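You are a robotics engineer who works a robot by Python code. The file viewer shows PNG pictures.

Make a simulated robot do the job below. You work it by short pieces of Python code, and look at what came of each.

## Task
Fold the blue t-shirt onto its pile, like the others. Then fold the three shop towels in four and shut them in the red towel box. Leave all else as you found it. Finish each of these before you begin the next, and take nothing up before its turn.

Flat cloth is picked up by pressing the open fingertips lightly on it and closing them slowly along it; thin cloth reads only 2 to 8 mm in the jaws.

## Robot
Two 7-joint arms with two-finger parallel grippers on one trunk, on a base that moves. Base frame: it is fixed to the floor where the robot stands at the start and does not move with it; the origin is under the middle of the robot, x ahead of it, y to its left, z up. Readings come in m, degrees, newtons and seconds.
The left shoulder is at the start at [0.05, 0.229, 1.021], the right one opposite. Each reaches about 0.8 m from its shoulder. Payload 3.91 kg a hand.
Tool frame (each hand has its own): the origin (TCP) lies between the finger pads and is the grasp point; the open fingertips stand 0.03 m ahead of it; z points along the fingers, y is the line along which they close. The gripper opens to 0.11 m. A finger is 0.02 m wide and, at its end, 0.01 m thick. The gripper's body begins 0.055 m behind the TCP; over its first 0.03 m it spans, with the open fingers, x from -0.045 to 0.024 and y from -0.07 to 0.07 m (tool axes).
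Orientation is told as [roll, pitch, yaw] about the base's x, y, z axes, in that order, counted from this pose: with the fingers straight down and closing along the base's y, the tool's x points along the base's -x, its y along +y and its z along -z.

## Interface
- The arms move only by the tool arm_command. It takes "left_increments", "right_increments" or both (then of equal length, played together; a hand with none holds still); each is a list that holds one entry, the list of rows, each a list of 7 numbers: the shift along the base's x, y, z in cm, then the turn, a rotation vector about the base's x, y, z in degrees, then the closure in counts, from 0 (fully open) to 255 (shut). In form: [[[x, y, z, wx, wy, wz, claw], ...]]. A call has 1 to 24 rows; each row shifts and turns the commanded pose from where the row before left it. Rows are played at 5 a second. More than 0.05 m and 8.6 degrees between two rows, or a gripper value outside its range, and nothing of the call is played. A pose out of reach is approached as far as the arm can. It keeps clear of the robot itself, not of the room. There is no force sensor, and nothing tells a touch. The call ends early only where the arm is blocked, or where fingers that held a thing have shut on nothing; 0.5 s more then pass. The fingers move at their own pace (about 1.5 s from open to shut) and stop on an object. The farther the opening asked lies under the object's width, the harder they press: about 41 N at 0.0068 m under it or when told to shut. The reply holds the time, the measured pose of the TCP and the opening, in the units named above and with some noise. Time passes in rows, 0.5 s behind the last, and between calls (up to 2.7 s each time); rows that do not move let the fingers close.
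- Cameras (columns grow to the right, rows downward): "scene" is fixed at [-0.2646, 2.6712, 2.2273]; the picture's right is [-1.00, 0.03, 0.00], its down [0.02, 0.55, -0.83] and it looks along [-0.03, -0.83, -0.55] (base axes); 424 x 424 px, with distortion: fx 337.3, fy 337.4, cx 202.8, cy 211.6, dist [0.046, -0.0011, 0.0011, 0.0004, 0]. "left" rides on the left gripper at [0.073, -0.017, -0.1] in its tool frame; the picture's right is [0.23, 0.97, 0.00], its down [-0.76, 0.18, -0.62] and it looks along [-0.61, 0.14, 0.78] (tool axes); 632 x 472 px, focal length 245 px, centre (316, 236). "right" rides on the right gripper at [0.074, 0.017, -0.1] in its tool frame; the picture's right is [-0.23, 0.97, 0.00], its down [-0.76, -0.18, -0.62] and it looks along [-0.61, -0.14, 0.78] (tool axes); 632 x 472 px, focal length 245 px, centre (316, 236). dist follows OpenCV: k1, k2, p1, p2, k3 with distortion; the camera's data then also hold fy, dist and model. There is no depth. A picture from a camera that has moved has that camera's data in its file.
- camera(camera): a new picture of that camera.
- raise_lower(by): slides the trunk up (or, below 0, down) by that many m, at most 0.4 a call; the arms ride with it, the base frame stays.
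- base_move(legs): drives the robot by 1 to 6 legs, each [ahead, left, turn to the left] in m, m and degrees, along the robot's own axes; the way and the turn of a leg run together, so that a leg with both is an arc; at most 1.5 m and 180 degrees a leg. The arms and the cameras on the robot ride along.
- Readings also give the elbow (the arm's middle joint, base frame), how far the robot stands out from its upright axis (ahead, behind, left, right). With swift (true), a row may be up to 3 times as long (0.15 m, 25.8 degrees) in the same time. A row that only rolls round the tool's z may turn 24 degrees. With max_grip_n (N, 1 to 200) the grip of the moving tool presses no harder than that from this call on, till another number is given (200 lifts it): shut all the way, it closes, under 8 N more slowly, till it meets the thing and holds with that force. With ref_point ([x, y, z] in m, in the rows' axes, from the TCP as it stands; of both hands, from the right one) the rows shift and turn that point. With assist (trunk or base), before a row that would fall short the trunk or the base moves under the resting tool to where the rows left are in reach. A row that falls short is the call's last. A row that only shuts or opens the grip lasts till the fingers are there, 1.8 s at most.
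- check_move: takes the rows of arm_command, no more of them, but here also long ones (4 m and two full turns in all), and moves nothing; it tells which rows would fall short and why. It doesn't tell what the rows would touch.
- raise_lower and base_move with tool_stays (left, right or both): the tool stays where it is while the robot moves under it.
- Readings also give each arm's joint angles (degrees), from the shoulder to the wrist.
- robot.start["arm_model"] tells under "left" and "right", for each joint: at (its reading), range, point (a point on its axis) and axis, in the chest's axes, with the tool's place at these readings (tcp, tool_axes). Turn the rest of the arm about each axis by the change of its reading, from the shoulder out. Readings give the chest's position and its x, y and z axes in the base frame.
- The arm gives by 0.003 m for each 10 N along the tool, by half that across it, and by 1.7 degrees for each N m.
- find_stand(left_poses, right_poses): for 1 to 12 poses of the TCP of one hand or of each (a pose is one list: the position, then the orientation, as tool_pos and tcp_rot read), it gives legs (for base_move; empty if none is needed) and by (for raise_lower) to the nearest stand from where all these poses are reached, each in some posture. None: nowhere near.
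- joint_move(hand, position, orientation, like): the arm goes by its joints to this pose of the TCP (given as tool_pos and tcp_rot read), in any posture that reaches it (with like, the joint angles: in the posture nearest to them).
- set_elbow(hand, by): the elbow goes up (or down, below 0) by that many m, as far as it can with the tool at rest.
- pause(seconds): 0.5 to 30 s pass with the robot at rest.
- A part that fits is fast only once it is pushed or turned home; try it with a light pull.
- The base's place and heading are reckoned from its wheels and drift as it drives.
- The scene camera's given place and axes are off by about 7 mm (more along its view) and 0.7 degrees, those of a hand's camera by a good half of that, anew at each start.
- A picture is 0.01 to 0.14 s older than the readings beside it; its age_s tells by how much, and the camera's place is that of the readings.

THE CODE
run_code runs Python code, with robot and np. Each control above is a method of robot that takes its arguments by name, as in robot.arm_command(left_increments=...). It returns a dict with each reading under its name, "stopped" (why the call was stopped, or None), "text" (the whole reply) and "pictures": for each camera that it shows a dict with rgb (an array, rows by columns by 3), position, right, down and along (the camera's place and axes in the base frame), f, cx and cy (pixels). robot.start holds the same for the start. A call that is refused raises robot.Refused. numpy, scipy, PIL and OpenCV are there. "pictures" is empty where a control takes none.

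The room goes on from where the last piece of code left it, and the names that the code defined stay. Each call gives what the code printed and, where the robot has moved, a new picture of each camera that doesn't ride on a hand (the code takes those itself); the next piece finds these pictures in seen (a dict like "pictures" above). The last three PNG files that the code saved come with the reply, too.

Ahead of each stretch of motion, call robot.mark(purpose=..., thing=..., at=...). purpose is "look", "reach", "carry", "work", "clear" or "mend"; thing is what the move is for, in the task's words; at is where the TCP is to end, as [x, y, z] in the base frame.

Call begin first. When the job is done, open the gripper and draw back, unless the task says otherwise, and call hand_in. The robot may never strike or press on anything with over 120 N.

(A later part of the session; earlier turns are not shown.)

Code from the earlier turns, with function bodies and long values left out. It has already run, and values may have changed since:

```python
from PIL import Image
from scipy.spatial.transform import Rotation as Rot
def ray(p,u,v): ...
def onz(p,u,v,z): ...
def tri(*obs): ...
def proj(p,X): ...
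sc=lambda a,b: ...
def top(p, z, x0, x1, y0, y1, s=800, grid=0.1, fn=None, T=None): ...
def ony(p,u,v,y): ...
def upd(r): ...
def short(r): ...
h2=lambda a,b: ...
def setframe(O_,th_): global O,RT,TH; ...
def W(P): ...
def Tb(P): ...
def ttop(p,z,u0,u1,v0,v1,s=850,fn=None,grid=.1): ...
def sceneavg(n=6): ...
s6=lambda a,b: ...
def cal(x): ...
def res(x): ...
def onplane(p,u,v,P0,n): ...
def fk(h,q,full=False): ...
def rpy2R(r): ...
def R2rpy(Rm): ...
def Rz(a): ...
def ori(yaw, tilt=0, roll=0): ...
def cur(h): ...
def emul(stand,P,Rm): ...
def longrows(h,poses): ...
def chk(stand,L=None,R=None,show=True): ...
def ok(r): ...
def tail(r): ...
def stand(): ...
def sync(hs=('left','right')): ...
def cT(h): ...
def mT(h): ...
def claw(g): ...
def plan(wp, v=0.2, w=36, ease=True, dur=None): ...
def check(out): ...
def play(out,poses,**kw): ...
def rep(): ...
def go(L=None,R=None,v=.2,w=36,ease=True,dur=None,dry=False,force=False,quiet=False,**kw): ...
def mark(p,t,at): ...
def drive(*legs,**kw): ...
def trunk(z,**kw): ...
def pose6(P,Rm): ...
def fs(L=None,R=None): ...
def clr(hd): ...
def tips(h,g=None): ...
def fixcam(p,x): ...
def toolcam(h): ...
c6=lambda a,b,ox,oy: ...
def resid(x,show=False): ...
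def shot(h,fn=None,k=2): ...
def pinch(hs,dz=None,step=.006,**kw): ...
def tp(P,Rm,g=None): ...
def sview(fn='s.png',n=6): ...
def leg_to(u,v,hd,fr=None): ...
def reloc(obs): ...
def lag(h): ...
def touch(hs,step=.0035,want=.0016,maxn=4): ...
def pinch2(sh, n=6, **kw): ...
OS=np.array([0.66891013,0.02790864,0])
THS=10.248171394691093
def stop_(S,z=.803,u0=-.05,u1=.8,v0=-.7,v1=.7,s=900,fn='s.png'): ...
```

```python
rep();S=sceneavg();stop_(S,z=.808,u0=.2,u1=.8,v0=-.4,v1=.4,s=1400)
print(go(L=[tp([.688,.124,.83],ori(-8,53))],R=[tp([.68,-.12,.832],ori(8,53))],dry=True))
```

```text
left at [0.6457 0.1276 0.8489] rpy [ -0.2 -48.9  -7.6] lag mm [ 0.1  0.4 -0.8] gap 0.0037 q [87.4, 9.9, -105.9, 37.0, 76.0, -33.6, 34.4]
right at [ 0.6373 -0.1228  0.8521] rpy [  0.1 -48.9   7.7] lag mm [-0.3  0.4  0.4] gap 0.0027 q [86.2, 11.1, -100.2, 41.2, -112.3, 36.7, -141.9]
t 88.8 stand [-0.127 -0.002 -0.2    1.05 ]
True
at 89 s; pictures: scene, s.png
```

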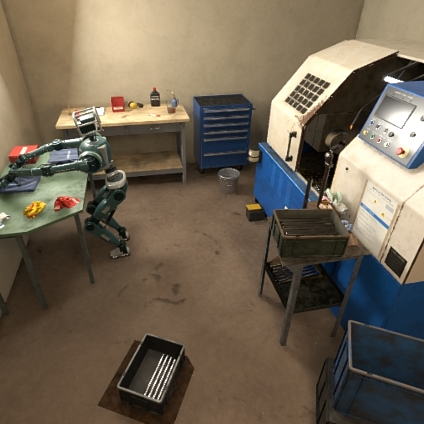

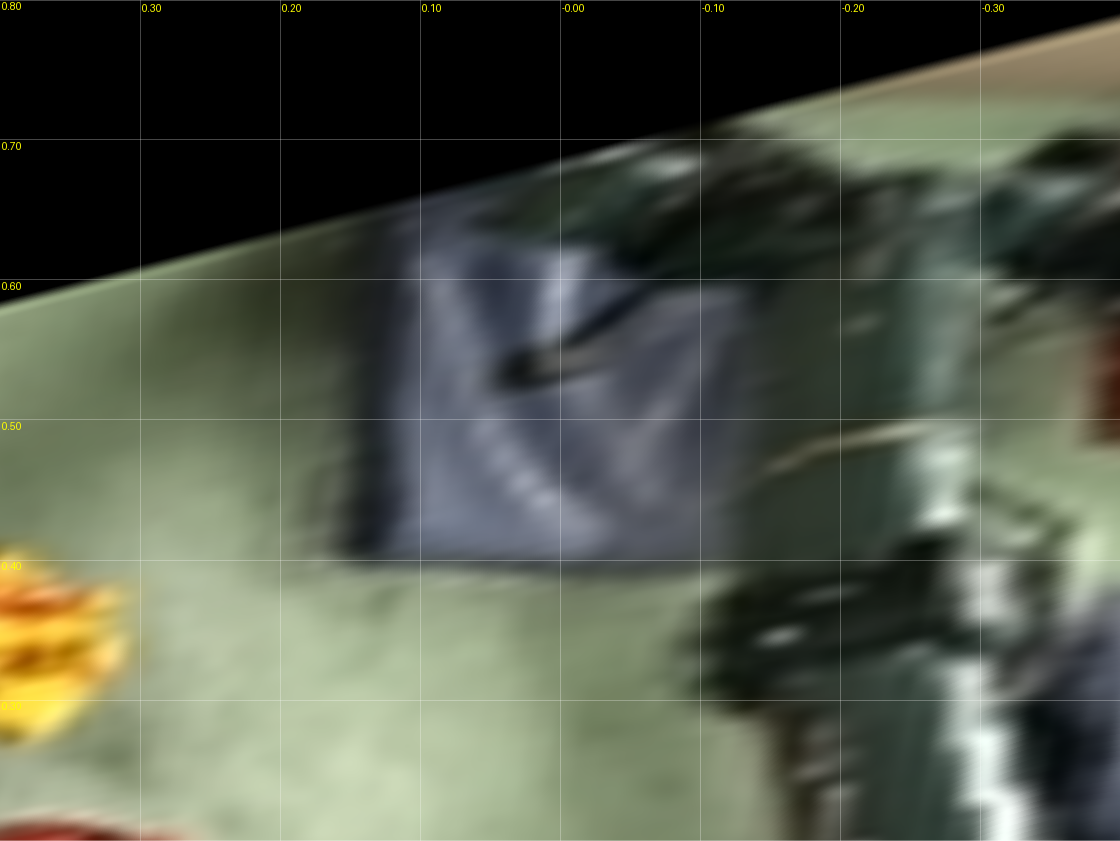

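```python
mark('clear','blue t-shirt',[.40,.13,1.0])
go(L=[tp([.668,.124,.83],ori(-8,49),.035),tp([.645,.128,.89],ori(-5,42),.045),([.50,.135,1.02],ori(0,15),.05),([.44,.135,1.05],ori(0,5),.05)],
   R=[tp([.66,-.12,.832],ori(8,49),.035),tp([.637,-.124,.89],ori(5,42),.045),([.50,-.135,1.02],ori(0,15),.05),([.44,-.135,1.05],ori(0,5),.05)],v=[.05,.12,.2,.2],dur=[.8,0,0,0])
L14=shot('left','l.png');R14=shot('right','r.png')
a=ttop(L14,.81,.3,.8,-.25,.25,s=1400,grid=.05);b=ttop(R14,.81,.3,.8,-.25,.25,s=1400,grid=.05)
def side(*ims,fn='t.png'):
    w=sum(i.size[0] for i in ims);h=max(i.size[1] for i in ims);o=Image.new('RGB',(w,h));x=0
    for i in ims: o.paste(i,(x,0));x+=i.size[0]
    o.save(fn)
side(a,b)
```

```text
left at [0.4397 0.1345 1.0496] rpy [-0.  -5.2 -0.2] lag mm [-0.3 -0.5 -0.4] gap 0.049 q [115.1, 20.9, -98.4, 62.7, 107.1, -97.4, 41.6]
right at [ 0.4399 -0.1354  1.0506] rpy [-0.1 -5.   0.2] lag mm [-0.1 -0.4  0.6] gap 0.0493 q [110.6, 19.8, -89.6, 61.4, -79.7, 102.0, -137.7]
t 107.2 stand [-0.127 -0.002 -0.2    1.05 ]
at 107 s; pictures: scene, l.png, r.png, t.png
```

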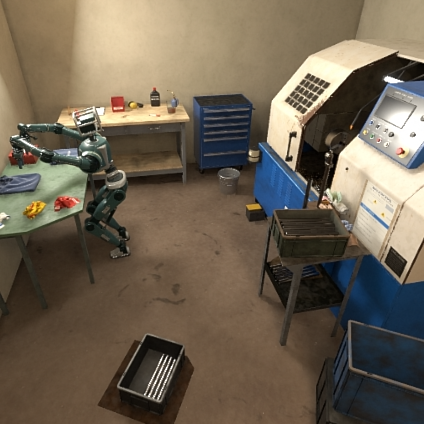

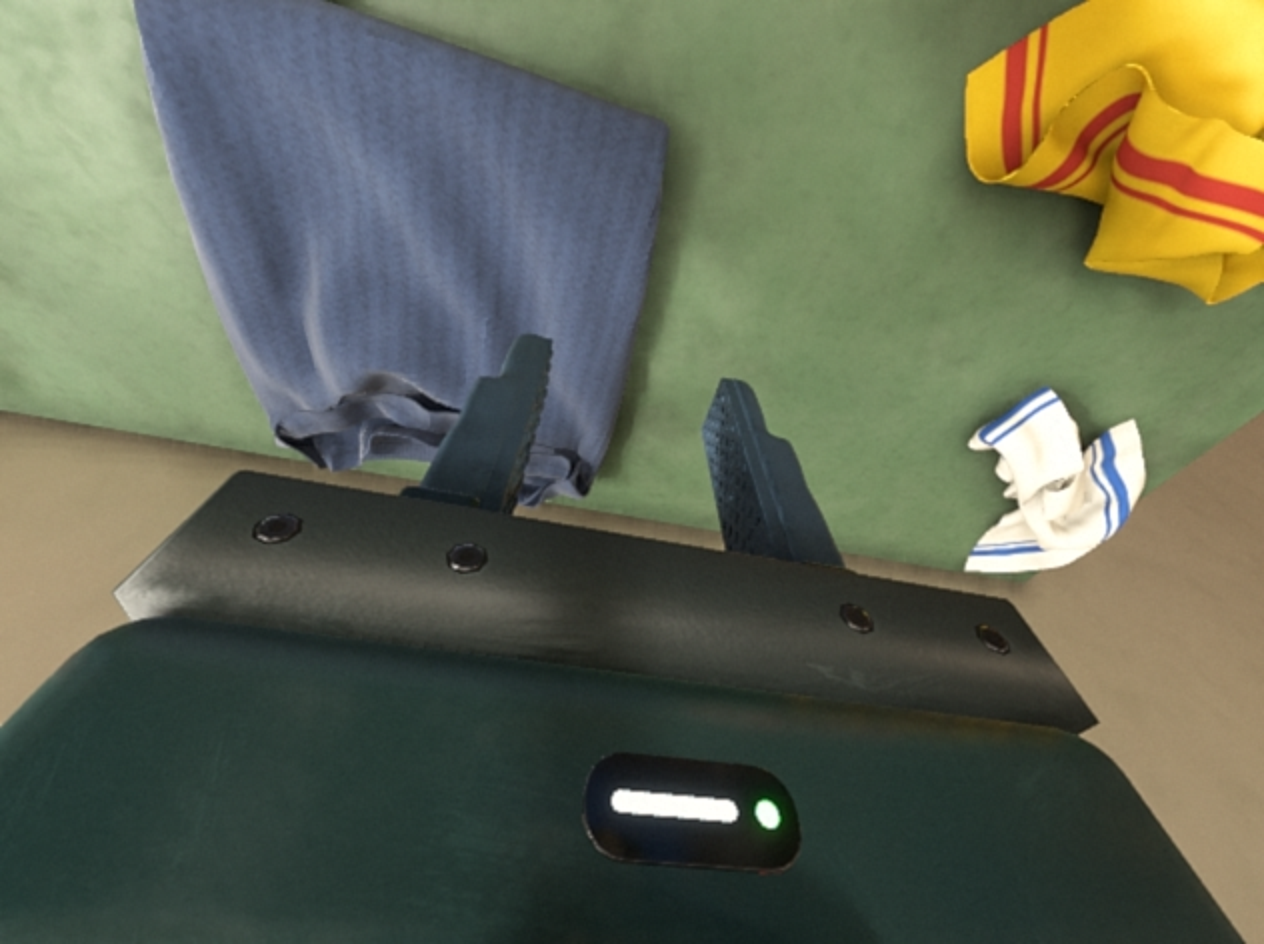

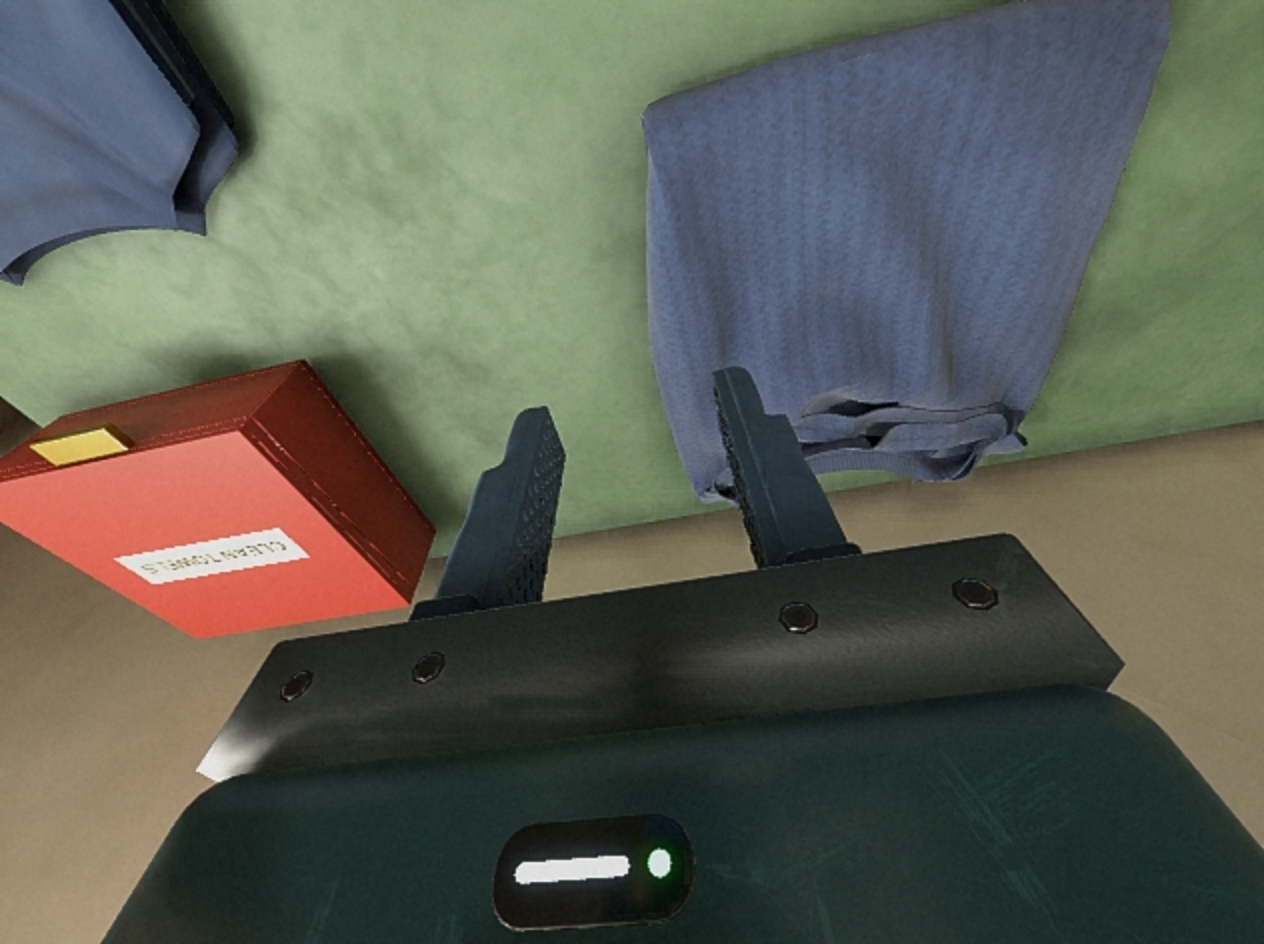

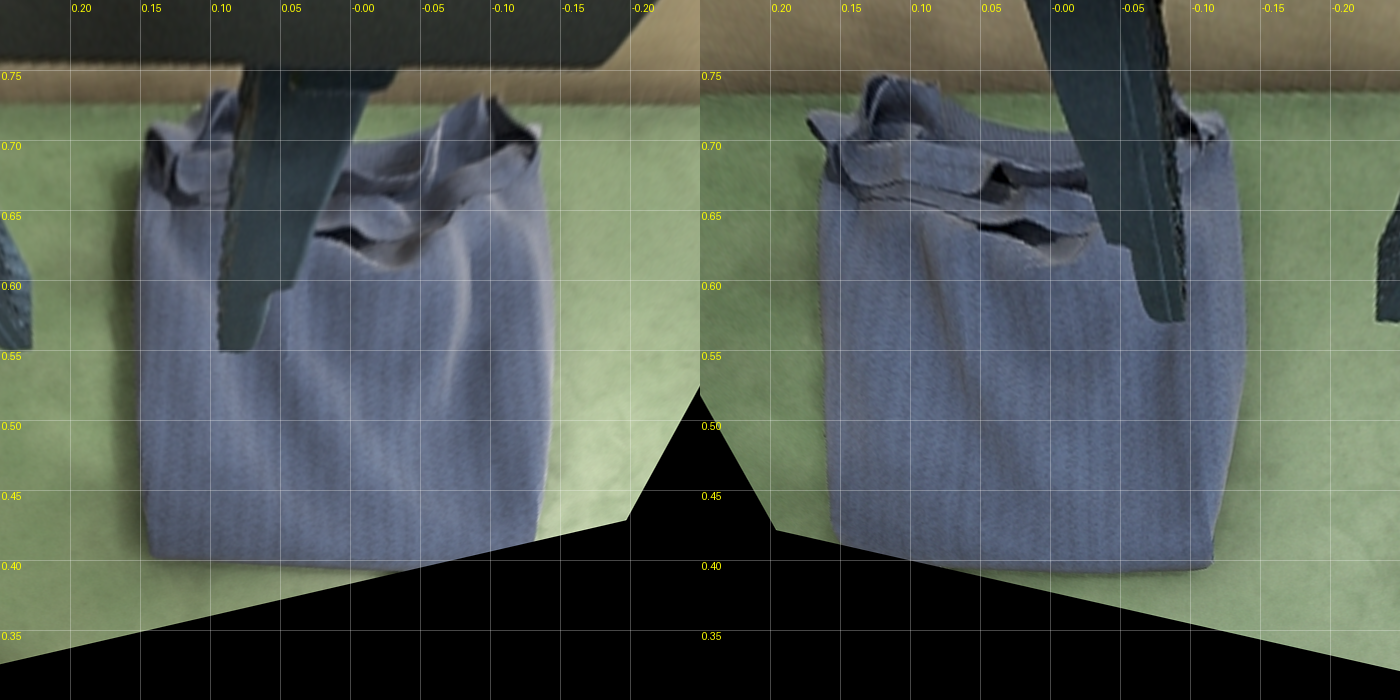

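```python
def lean(Rm,d,t):
    a=np.array([np.sin(np.radians(d)),-np.cos(np.radians(d)),0]);return Rot.from_rotvec(a*np.radians(t)).as_matrix()@Rm
print(lean(ori(0),0,30)[:,2])
mark('reach','blue t-shirt',[.418,.121,.87])
go(L=[([.42,.128,.96],ori(-50,0),.044),([.418,.122,.875],ori(-90),.044)],R=[([.42,-.11,.96],ori(-50,0),.044),([.412,-.093,.875],ori(-90),.044)])
L15=shot('left','l.png');R15=shot('right','r.png')
side(ttop(L15,.81,.3,.55,-.15,.25,s=1700,grid=.05),ttop(R15,.81,.3,.55,-.3,.1,s=1700,grid=.05))
```

```text
[ 0.5    0.    -0.866]
left at [0.4182 0.1219 0.8744] rpy [  0.1   0.2 -89.9] lag mm [ 0.2 -0.1 -0.6] gap 0.0462 q [97.0, 24.9, -98.6, 75.8, 97.3, -86.2, -39.6]
right at [ 0.4121 -0.0928  0.8752] rpy [  0.    0.2 -90. ] lag mm [0.1 0.2 0.2] gap 0.0432 q [98.6, 20.2, -101.0, 74.7, -79.9, 84.3, -37.0]
t 110.6 stand [-0.127 -0.002 -0.2    1.05 ]
at 111 s; pictures: scene, l.png, r.png, t.png
```

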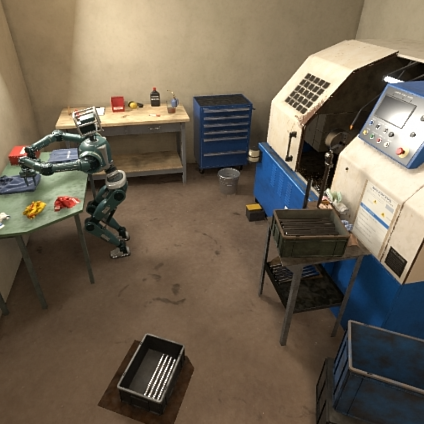

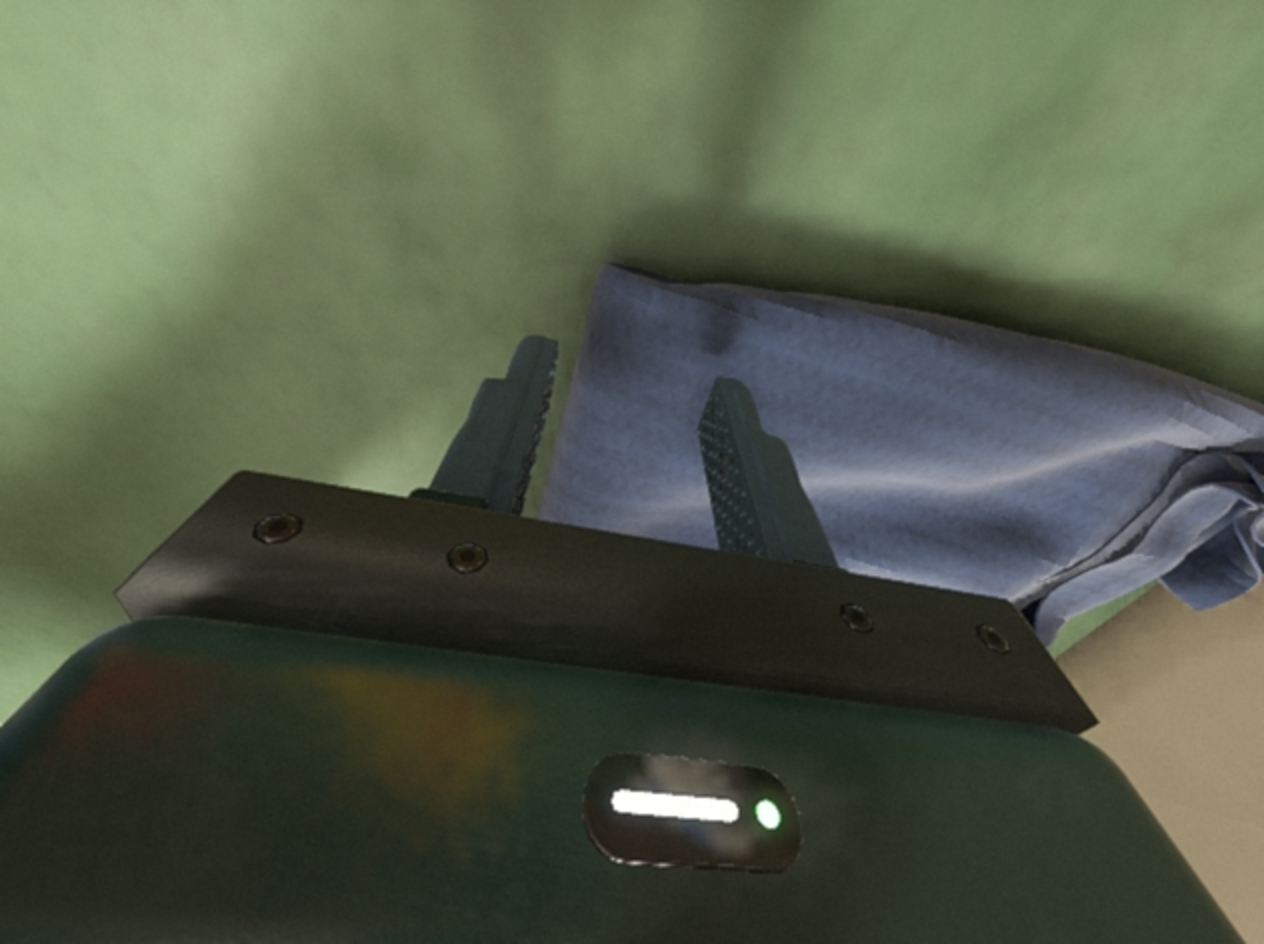

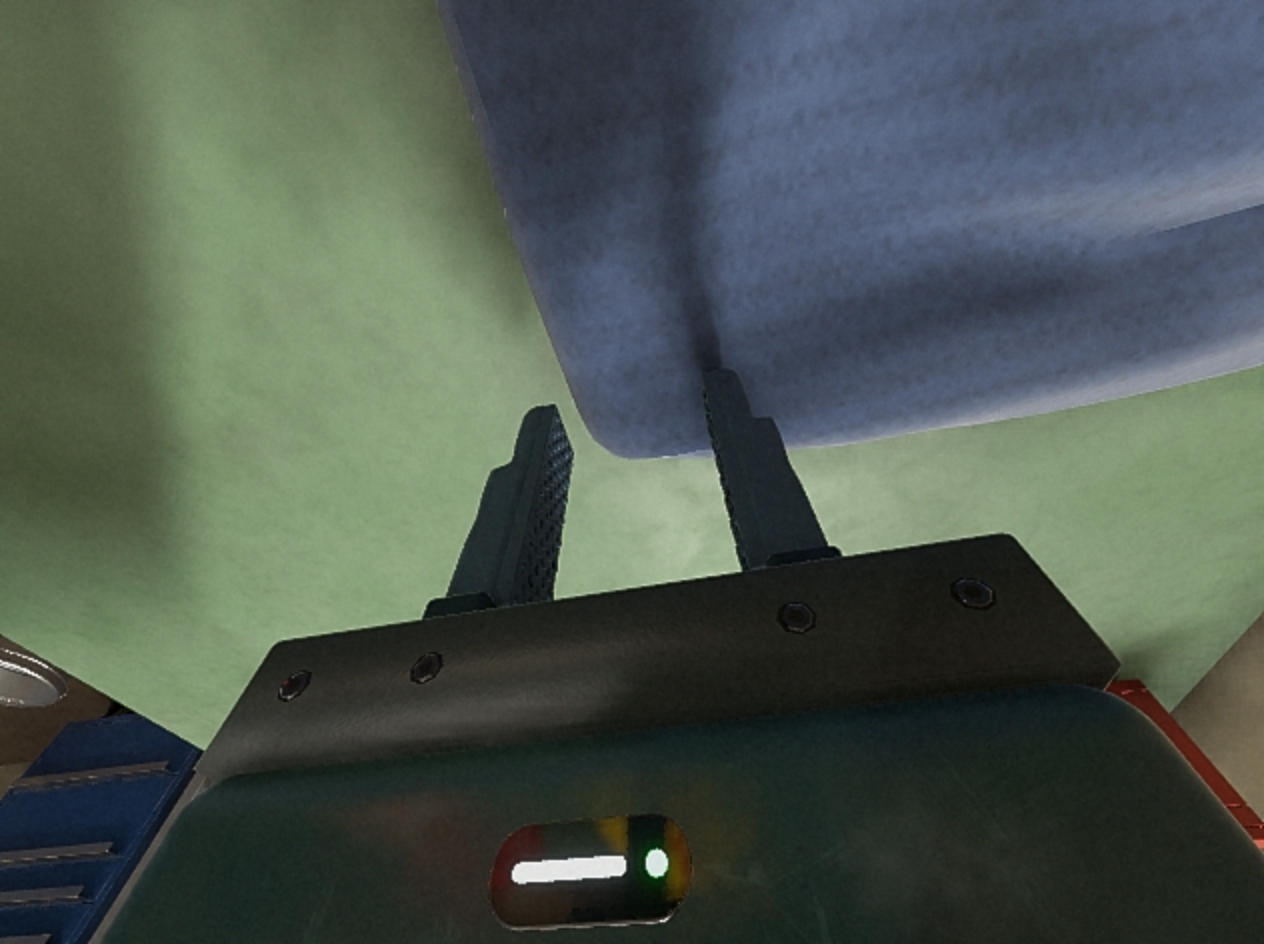

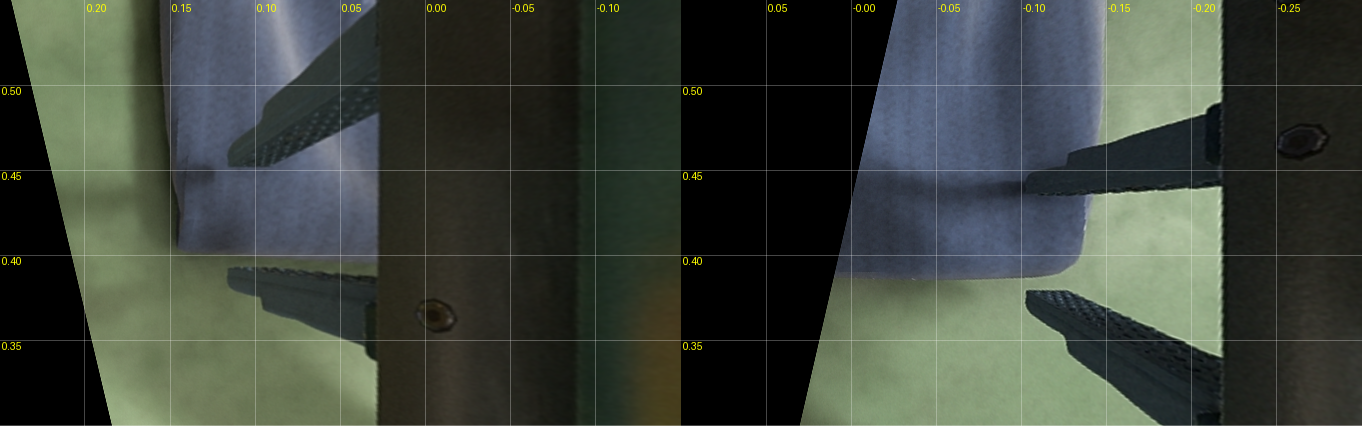

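```python
go(L=[([.420,.124,.835],ori(-90),.046)],R=[([.405,-.102,.836],ori(-90),.044)],v=.07)
touch(['left','right'])
L15=shot('left','l.png');R15=shot('right','r.png')
```

```text
left at [0.4199 0.124  0.8363] rpy [  0.3   0.2 -89.8] lag mm [-0.1 -0.   1.3] gap 0.0462 q [94.1, 24.7, -101.4, 75.3, 95.8, -81.6, -39.9]
right at [ 0.4057 -0.1007  0.8403] rpy [  0.6   0.5 -89.8] lag mm [0.7 1.3 4.3] gap 0.0435 q [95.6, 22.4, -102.5, 77.9, -82.8, 80.2, -36.0]
t 111.8 stand [-0.128 -0.002 -0.2    1.05 ]
{'left': (np.float64(0.8355), np.float64(2.0)), 'right': (np.float64(0.8404), np.float64(4.4))}
at 114 s; pictures: scene, l.png, r.png
```

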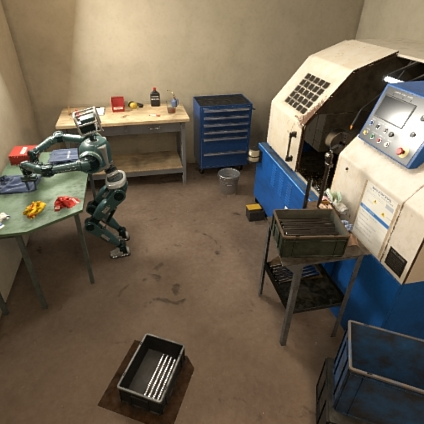

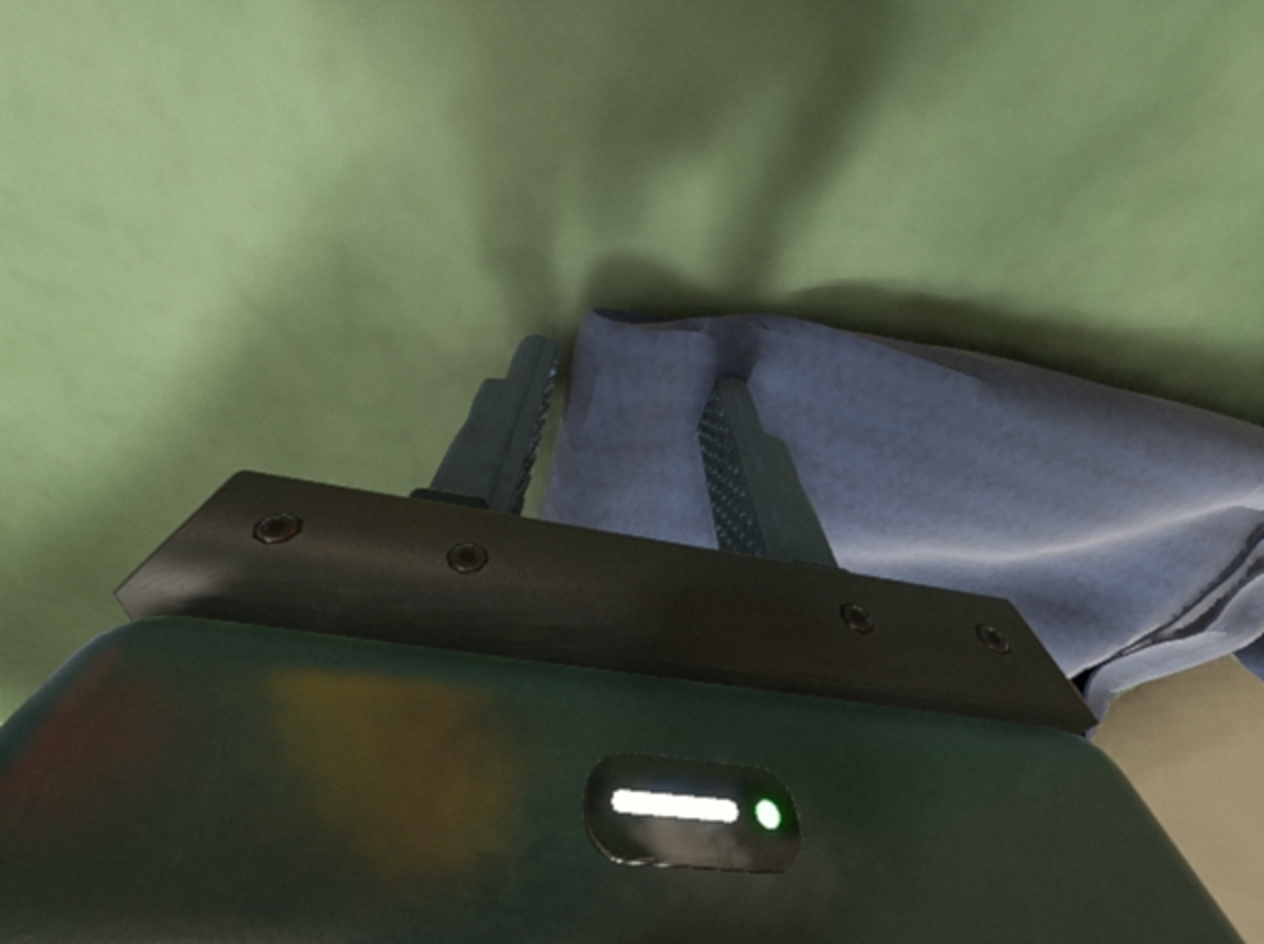

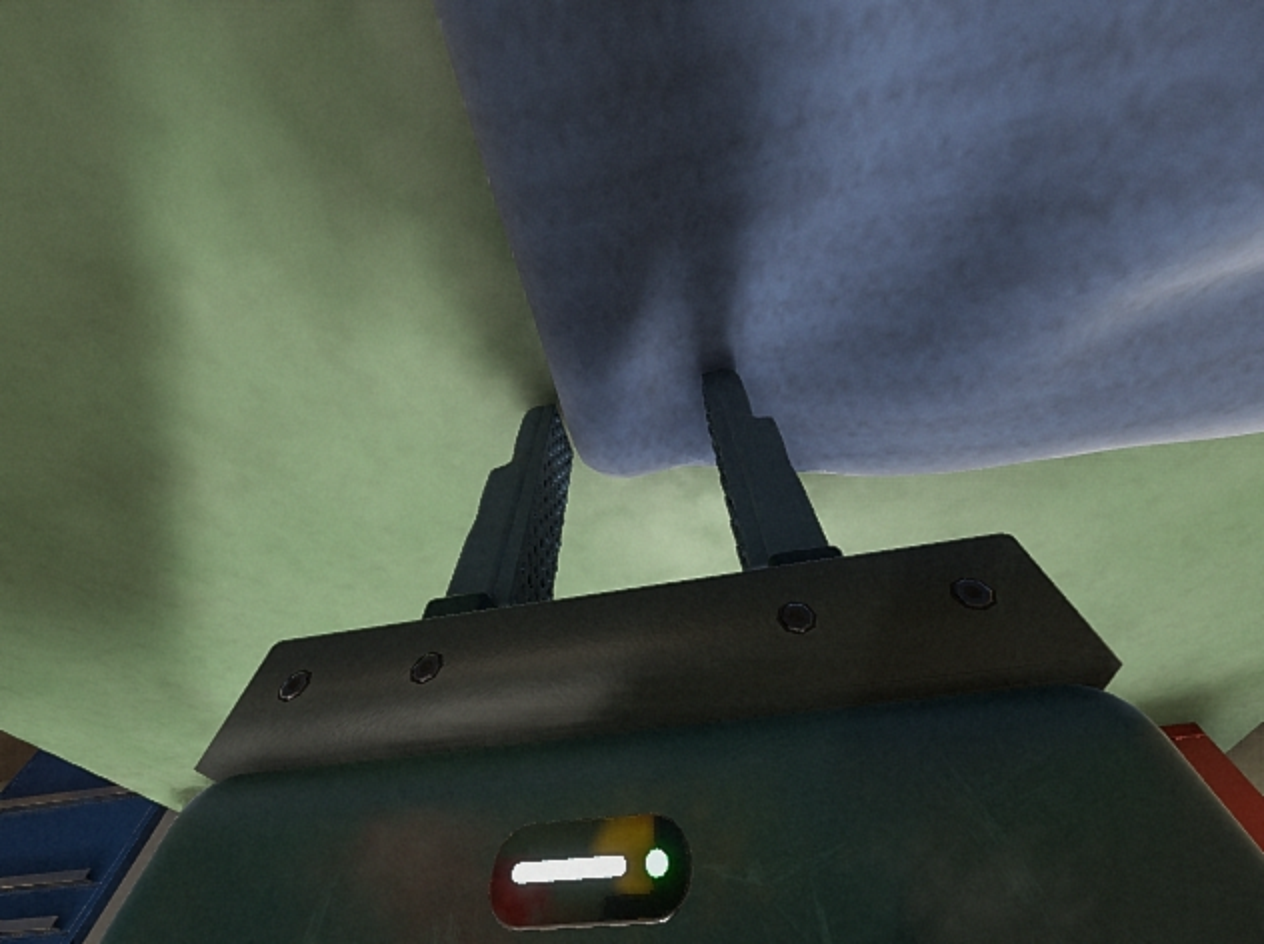

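```python
mark('carry','blue t-shirt',[.43,.124,.834])
pinch2({'left':[.010,0,0],'right':[.010,0,.001]},n=6)
L15=shot('left','l.png');R15=shot('right','r.png')
```

```text
left at [0.4292 0.124  0.8359] rpy [  0.   0. -90.] lag mm [-0.8  0.   2.4] gap 0.0078 q [93.6, 23.3, -100.9, 71.8, 96.2, -82.1, -42.2]
right at [ 0.4147 -0.1015  0.8414] rpy [  0.2   0.4 -89.7] lag mm [-0.3  0.5  4.4] gap 0.0071 q [95.3, 21.1, -102.3, 74.6, -82.3, 81.0, -38.1]
t 115.7 stand [-0.128 -0.002 -0.2    1.05 ]
at 116 s; pictures: scene, l.png, r.png
```

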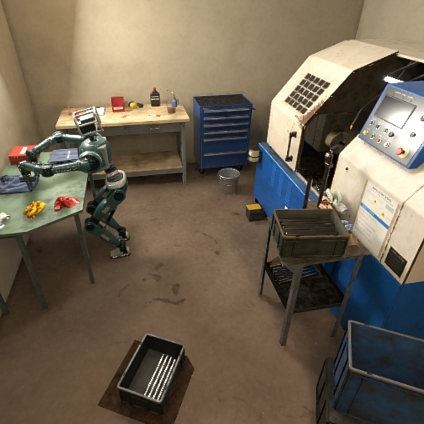

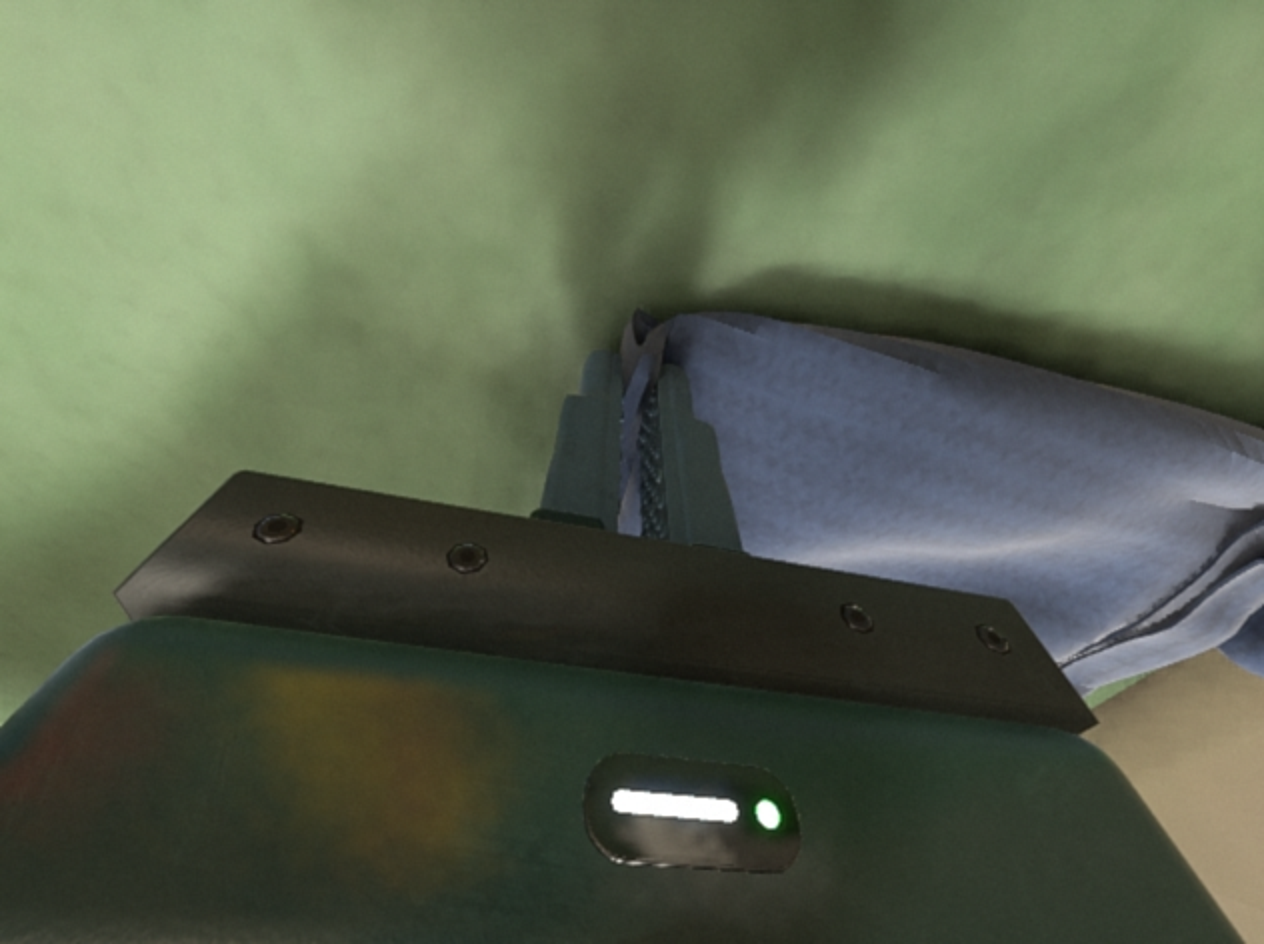

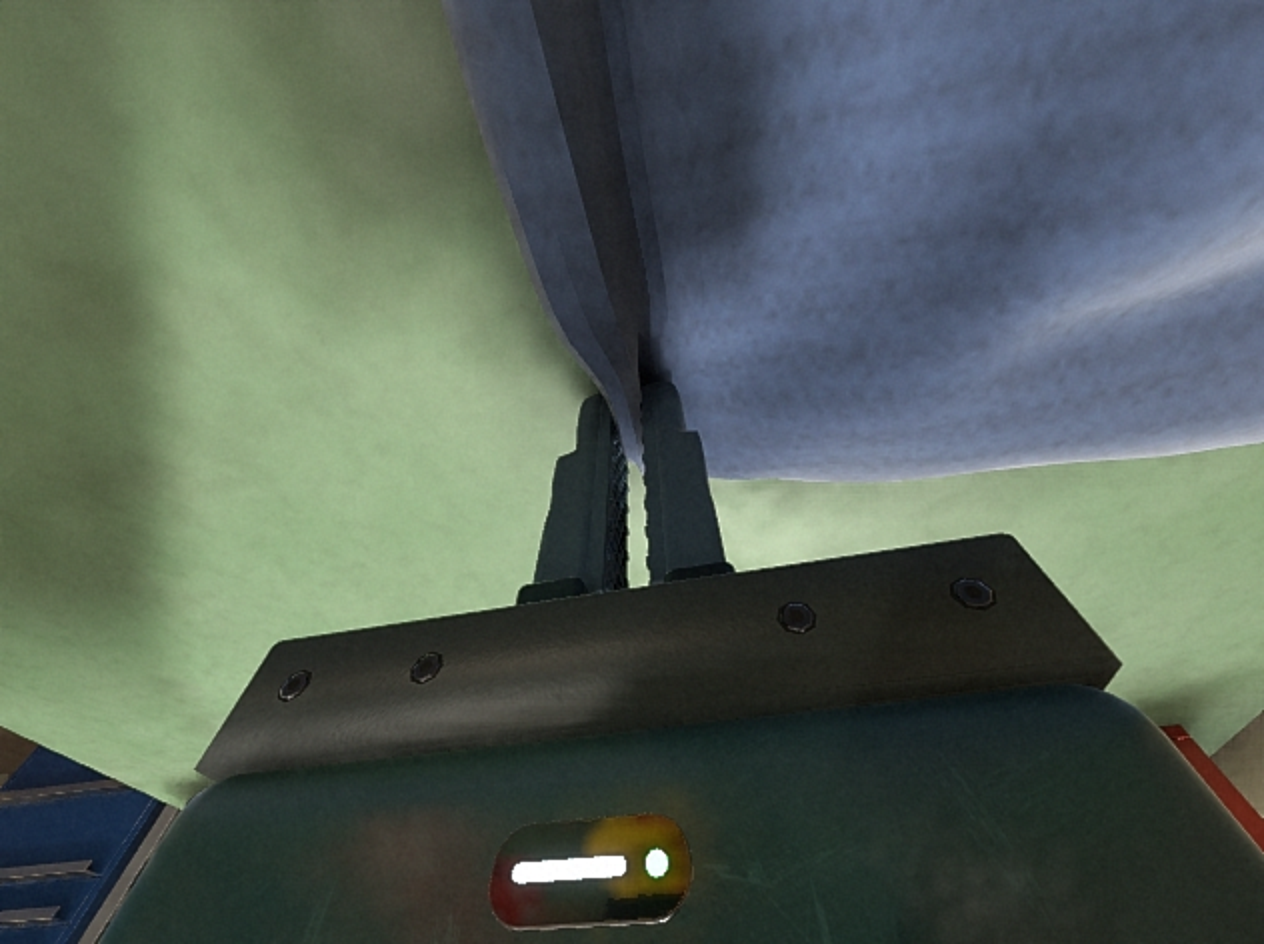

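```python
def pair(mid,ang,half,z):
    # ang: direction (deg) from the right hand to the left hand
    d=np.array([np.cos(np.radians(ang)),np.sin(np.radians(ang)),0]);m=np.array([mid[0],mid[1],z]);return m+half*d,m-half*d
def s4(um=.215):
    Lw=[];Rw=[]
    for v,z,tl,tr in((-.25,1.18,45,20),(-.07,1.0,30,10),(.125,.825,10,5)):
        a,b=pair((um,v),0,.113,z)
        Lw.append(tp(a,lean(ori(-180),-45 if z>1.1 else -25,tl))[:2]);Rw.append(tp(b,lean(ori(-180),-20 if z>1.1 else 50,tr))[:2])
    return Lw,Rw
for hd in(-30,-40,-50):
  for v0 in(.1,.15,.2,.25):
    st=(-clr(hd)-.035,v0,hd,1.2);Lw,Rw=s4()
    f=Rz(hd);c=np.array([st[0],st[1],0])
    L0_=[(c+f@[.48,.113,1.2],lean(ori(hd-90),hd,10))];R0_=[(c+f@[.48,-.113,1.2],lean(ori(hd-90),hd,10))]
    r=chk(st,L=L0_+Lw,R=R0_+Rw,show=False);print(np.round(st,3),'ok' if ok(r) else ' | '.join(l[:110] for l in r['text'].split('\n')))
```

```text
[ -0.227   0.1   -30.      1.2  ] ok
[ -0.227   0.15  -30.      1.2  ] ok
[ -0.227   0.2   -30.      1.2  ] ok
[ -0.227   0.25  -30.      1.2  ] left hand would fall short: row 2, 3 (row 2: joint 2 at its end (1 is at the shoulder); short by 0.056 m and 1
[ -0.242   0.1   -40.      1.2  ] right hand would fall short: row 4 (row 4: joint 2 at its end (1 is at the shoulder); short by 0.019 m and 0.0
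[ -0.242   0.15  -40.      1.2  ] ok
[ -0.242   0.2   -40.      1.2  ] ok
[ -0.242   0.25  -40.      1.2  ] left hand would fall short: row 2 (row 2: the arm is stretched; short by 0.004 m and 1.0 degrees; another post
[ -0.252   0.1   -50.      1.2  ] right hand would fall short: row 4 (row 4: joint 2 at its end (1 is at the shoulder); short by 0.104 m and 2.0
[ -0.252   0.15  -50.      1.2  ] right hand would fall short: row 4 (row 4: joint 2 at its end (1 is at the shoulder); short by 0.045 m and 1.0
[ -0.252   0.2   -50.      1.2  ] ok
[ -0.252   0.25  -50.      1.2  ] ok
at 116 s; pictures: scene
```

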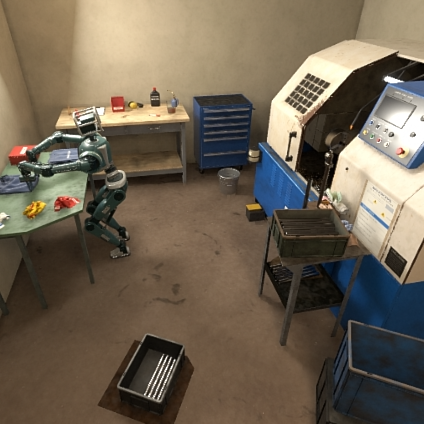

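```python
mark('carry','blue t-shirt',[.38,.124,1.22])
go(L=[tp([.44,.124,.90],lean(ori(-90),0,0)),tp([.40,.124,1.045],lean(ori(-90),0,12))],R=[tp([.428,-.102,.903],lean(ori(-90),0,0)),tp([.39,-.103,1.047],lean(ori(-90),0,12))],v=.15,quiet=True)
trunk(1.2);rep()
L16=shot('left','l.png');R16=shot('right','r.png');S=sview()
```

```text
left at [0.3945 0.1244 1.2236] rpy [ 11.8   0.  -89.9] lag mm [0. 0. 0.] gap 0.0075 q [116.9, 27.7, -91.6, 80.7, 102.4, -97.5, -36.1]
right at [ 0.3845 -0.1024  1.226 ] rpy [ 12.   -0.2 -90. ] lag mm [0. 0. 0.] gap 0.0068 q [118.7, 24.2, -93.3, 80.9, -75.6, 96.1, -33.2]
t 120.6 stand [-0.127 -0.002 -0.2    1.2  ]
at 122 s; pictures: scene, l.png, r.png, s.png
```

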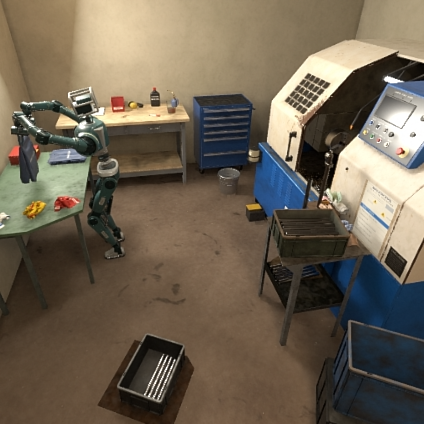

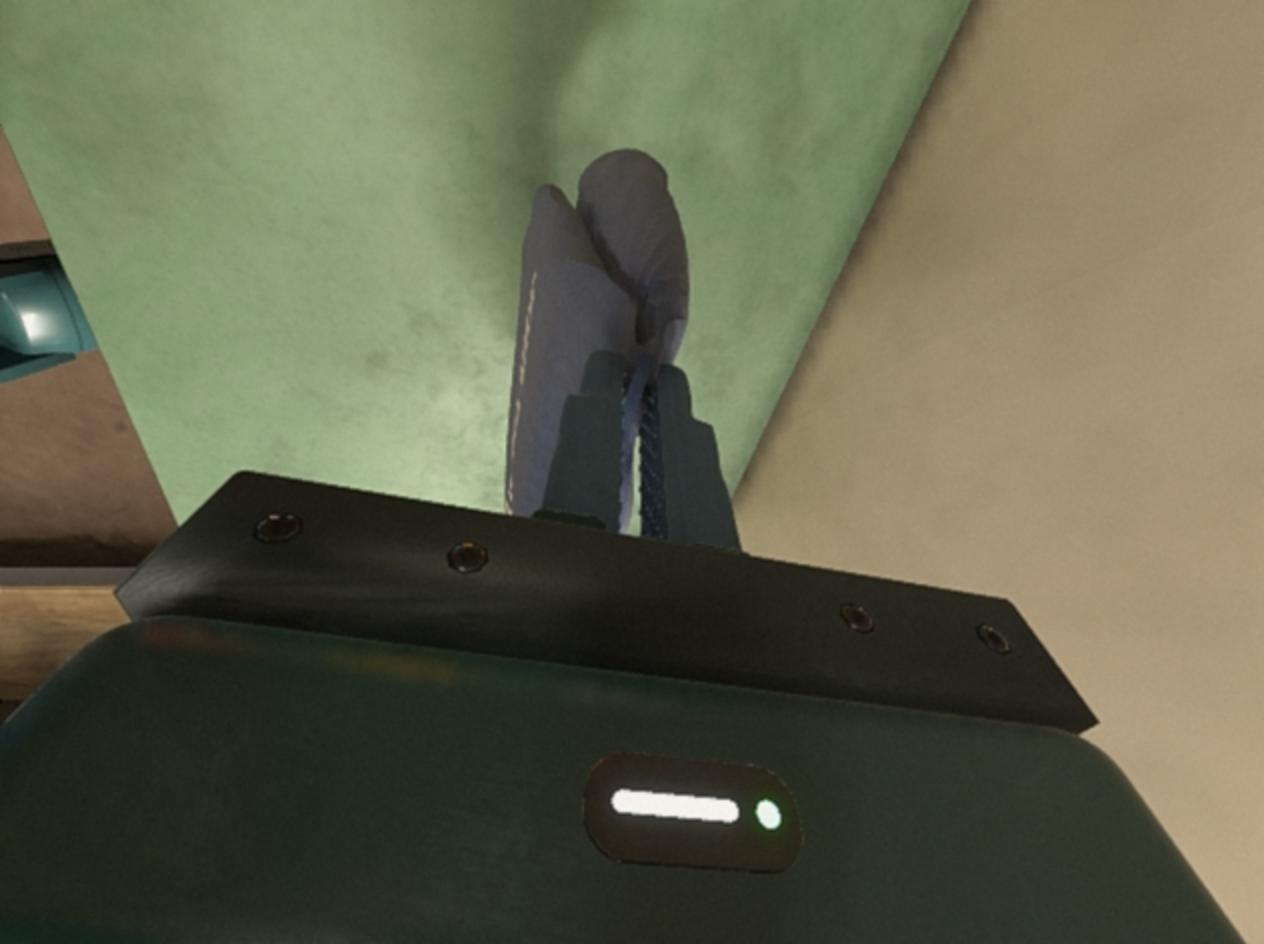

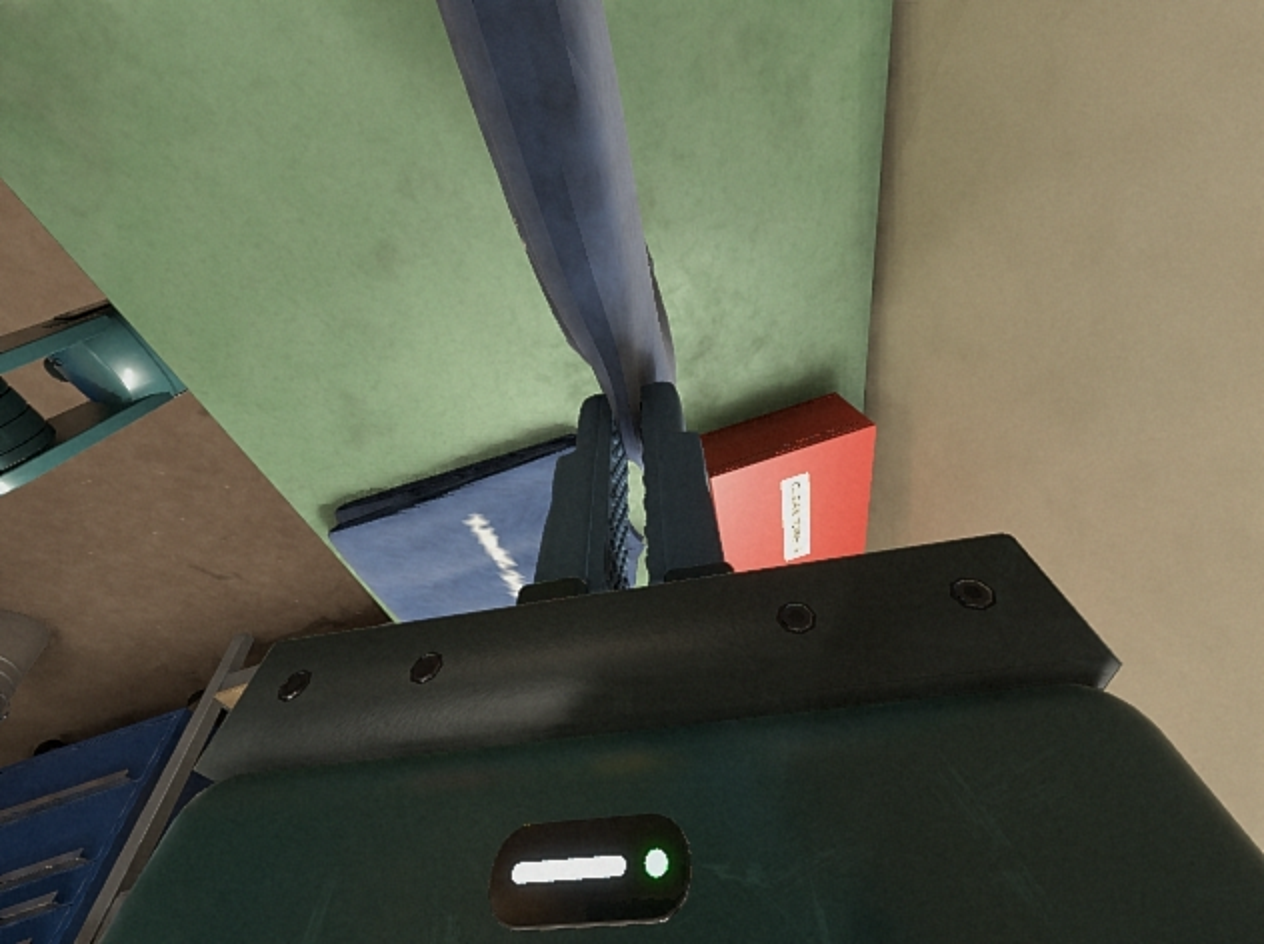

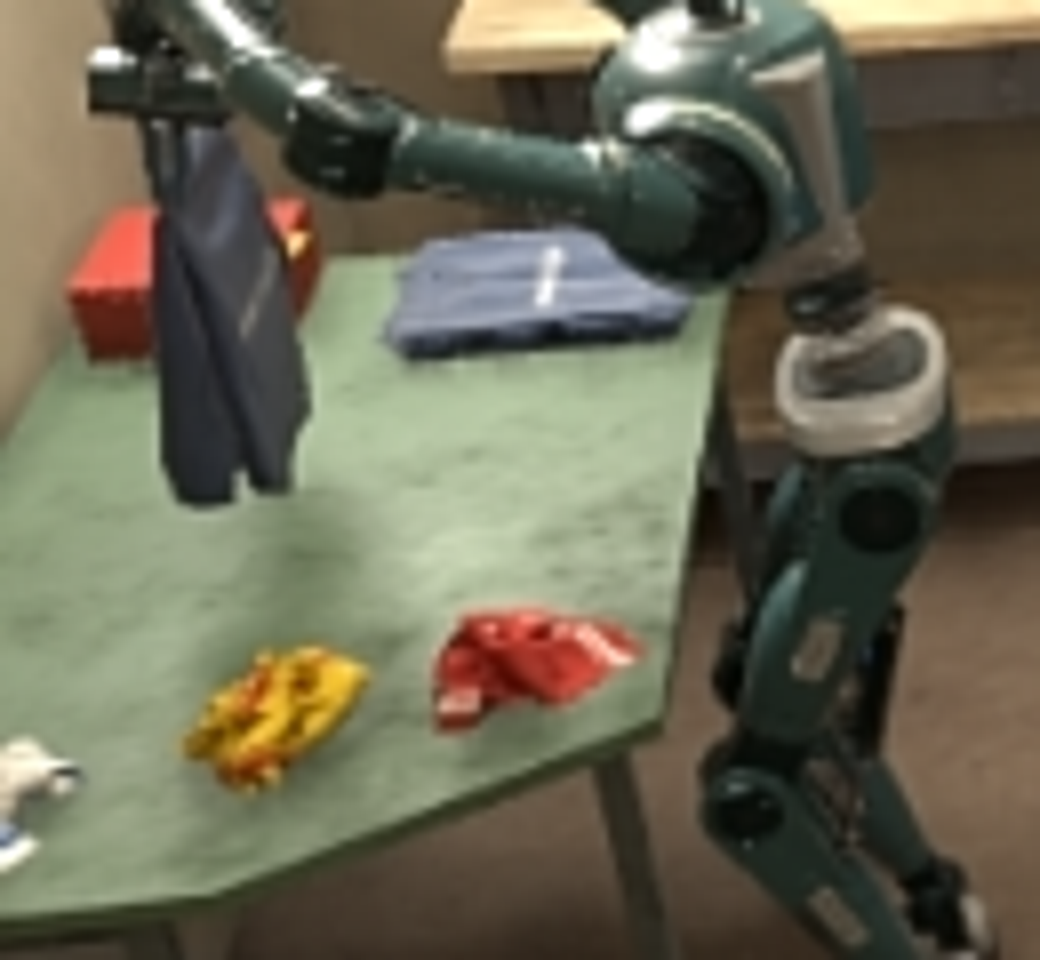

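```python
def sonv(S,a,b,v):  # scene crop pixel (x8, from row 120) onto the plane v=const, true table frame
    n=Rz(THS)@[0,1,0];X=onplane(S,a/8-.44,120+b/8-.44,OS+v*n,n);return (X-OS)@Rz(THS)
print(sonv(S,205,505,.135),sonv(S,275,492,.125))
mark('carry','blue t-shirt',[.32,-.24,1.2])
drive(leg_to(-.23,.16,-33));rep()
pl,Rl=cT('left');pr,Rr=cT('right');tl=pl+.03*Rl[:,2];tr=pr+.03*Rr[:,2];m0=(tl+tr)/2;a0=np.degrees(np.arctan2(*(tl-tr)[[1,0]]));print(m0,a0,np.linalg.norm(tl-tr))
Lw=[];Rw=[]
for f in(.33,.66,1):
    m=m0[:2]*(1-f)+np.array([.215,-.24])*f;a,b=pair(m,a0*(1-f),.1135,m0[2]*(1-f)+1.165*f);y=-123-57*f
    Lw.append(tp(a,lean(ori(y),-33-12*f,12+30*f)));Rw.append(tp(b+[0,0,.002],lean(ori(y),-33+13*f,12+8*f)))
go(L=Lw,R=Rw,v=.12,w=25)
S=sview();L16=shot('left','l.png');R16=shot('right','r.png')
```

```text
[0.445 0.135 0.879] [0.3817 0.125  0.8823]
stand [ -0.229   0.161 -32.847   1.201]
left at [ 0.2778 -0.0145  1.2245] rpy [  11.8    0.  -122.5] lag mm [0. 0. 0.] gap 0.0071 q [116.9, 27.6, -91.6, 80.7, 102.4, -97.5, -36.1]
right at [ 0.1472 -0.2002  1.2267] rpy [  12.1   -0.2 -122.6] lag mm [0. 0. 0.] gap 0.0068 q [118.8, 24.3, -93.2, 81.0, -75.6, 96.1, -33.3]
t 124.3 stand [ -0.229   0.161 -32.847   1.201]
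[ 0.2177 -0.1108  1.1963] 54.92930841057627 0.2271641927292695
left at [ 0.3145 -0.2257  1.1863] rpy [  32.5   28.3 -171.6] lag mm [ 0.2  0.1 -1. ] gap 0.0071 q [106.9, 2.6, -94.6, 55.4, 77.1, -65.2, -89.2]
right at [ 0.0916 -0.2363  1.1952] rpy [   7.    18.5 -178.7] lag mm [-0.2  0.2  0. ] gap 0.0065 q [119.9, 42.2, -96.4, 102.1, -79.9, 85.4, 27.1]
t 128.0 stand [ -0.229   0.161 -32.866   1.2  ]
at 130 s; pictures: scene, s.png, l.png, r.png
```

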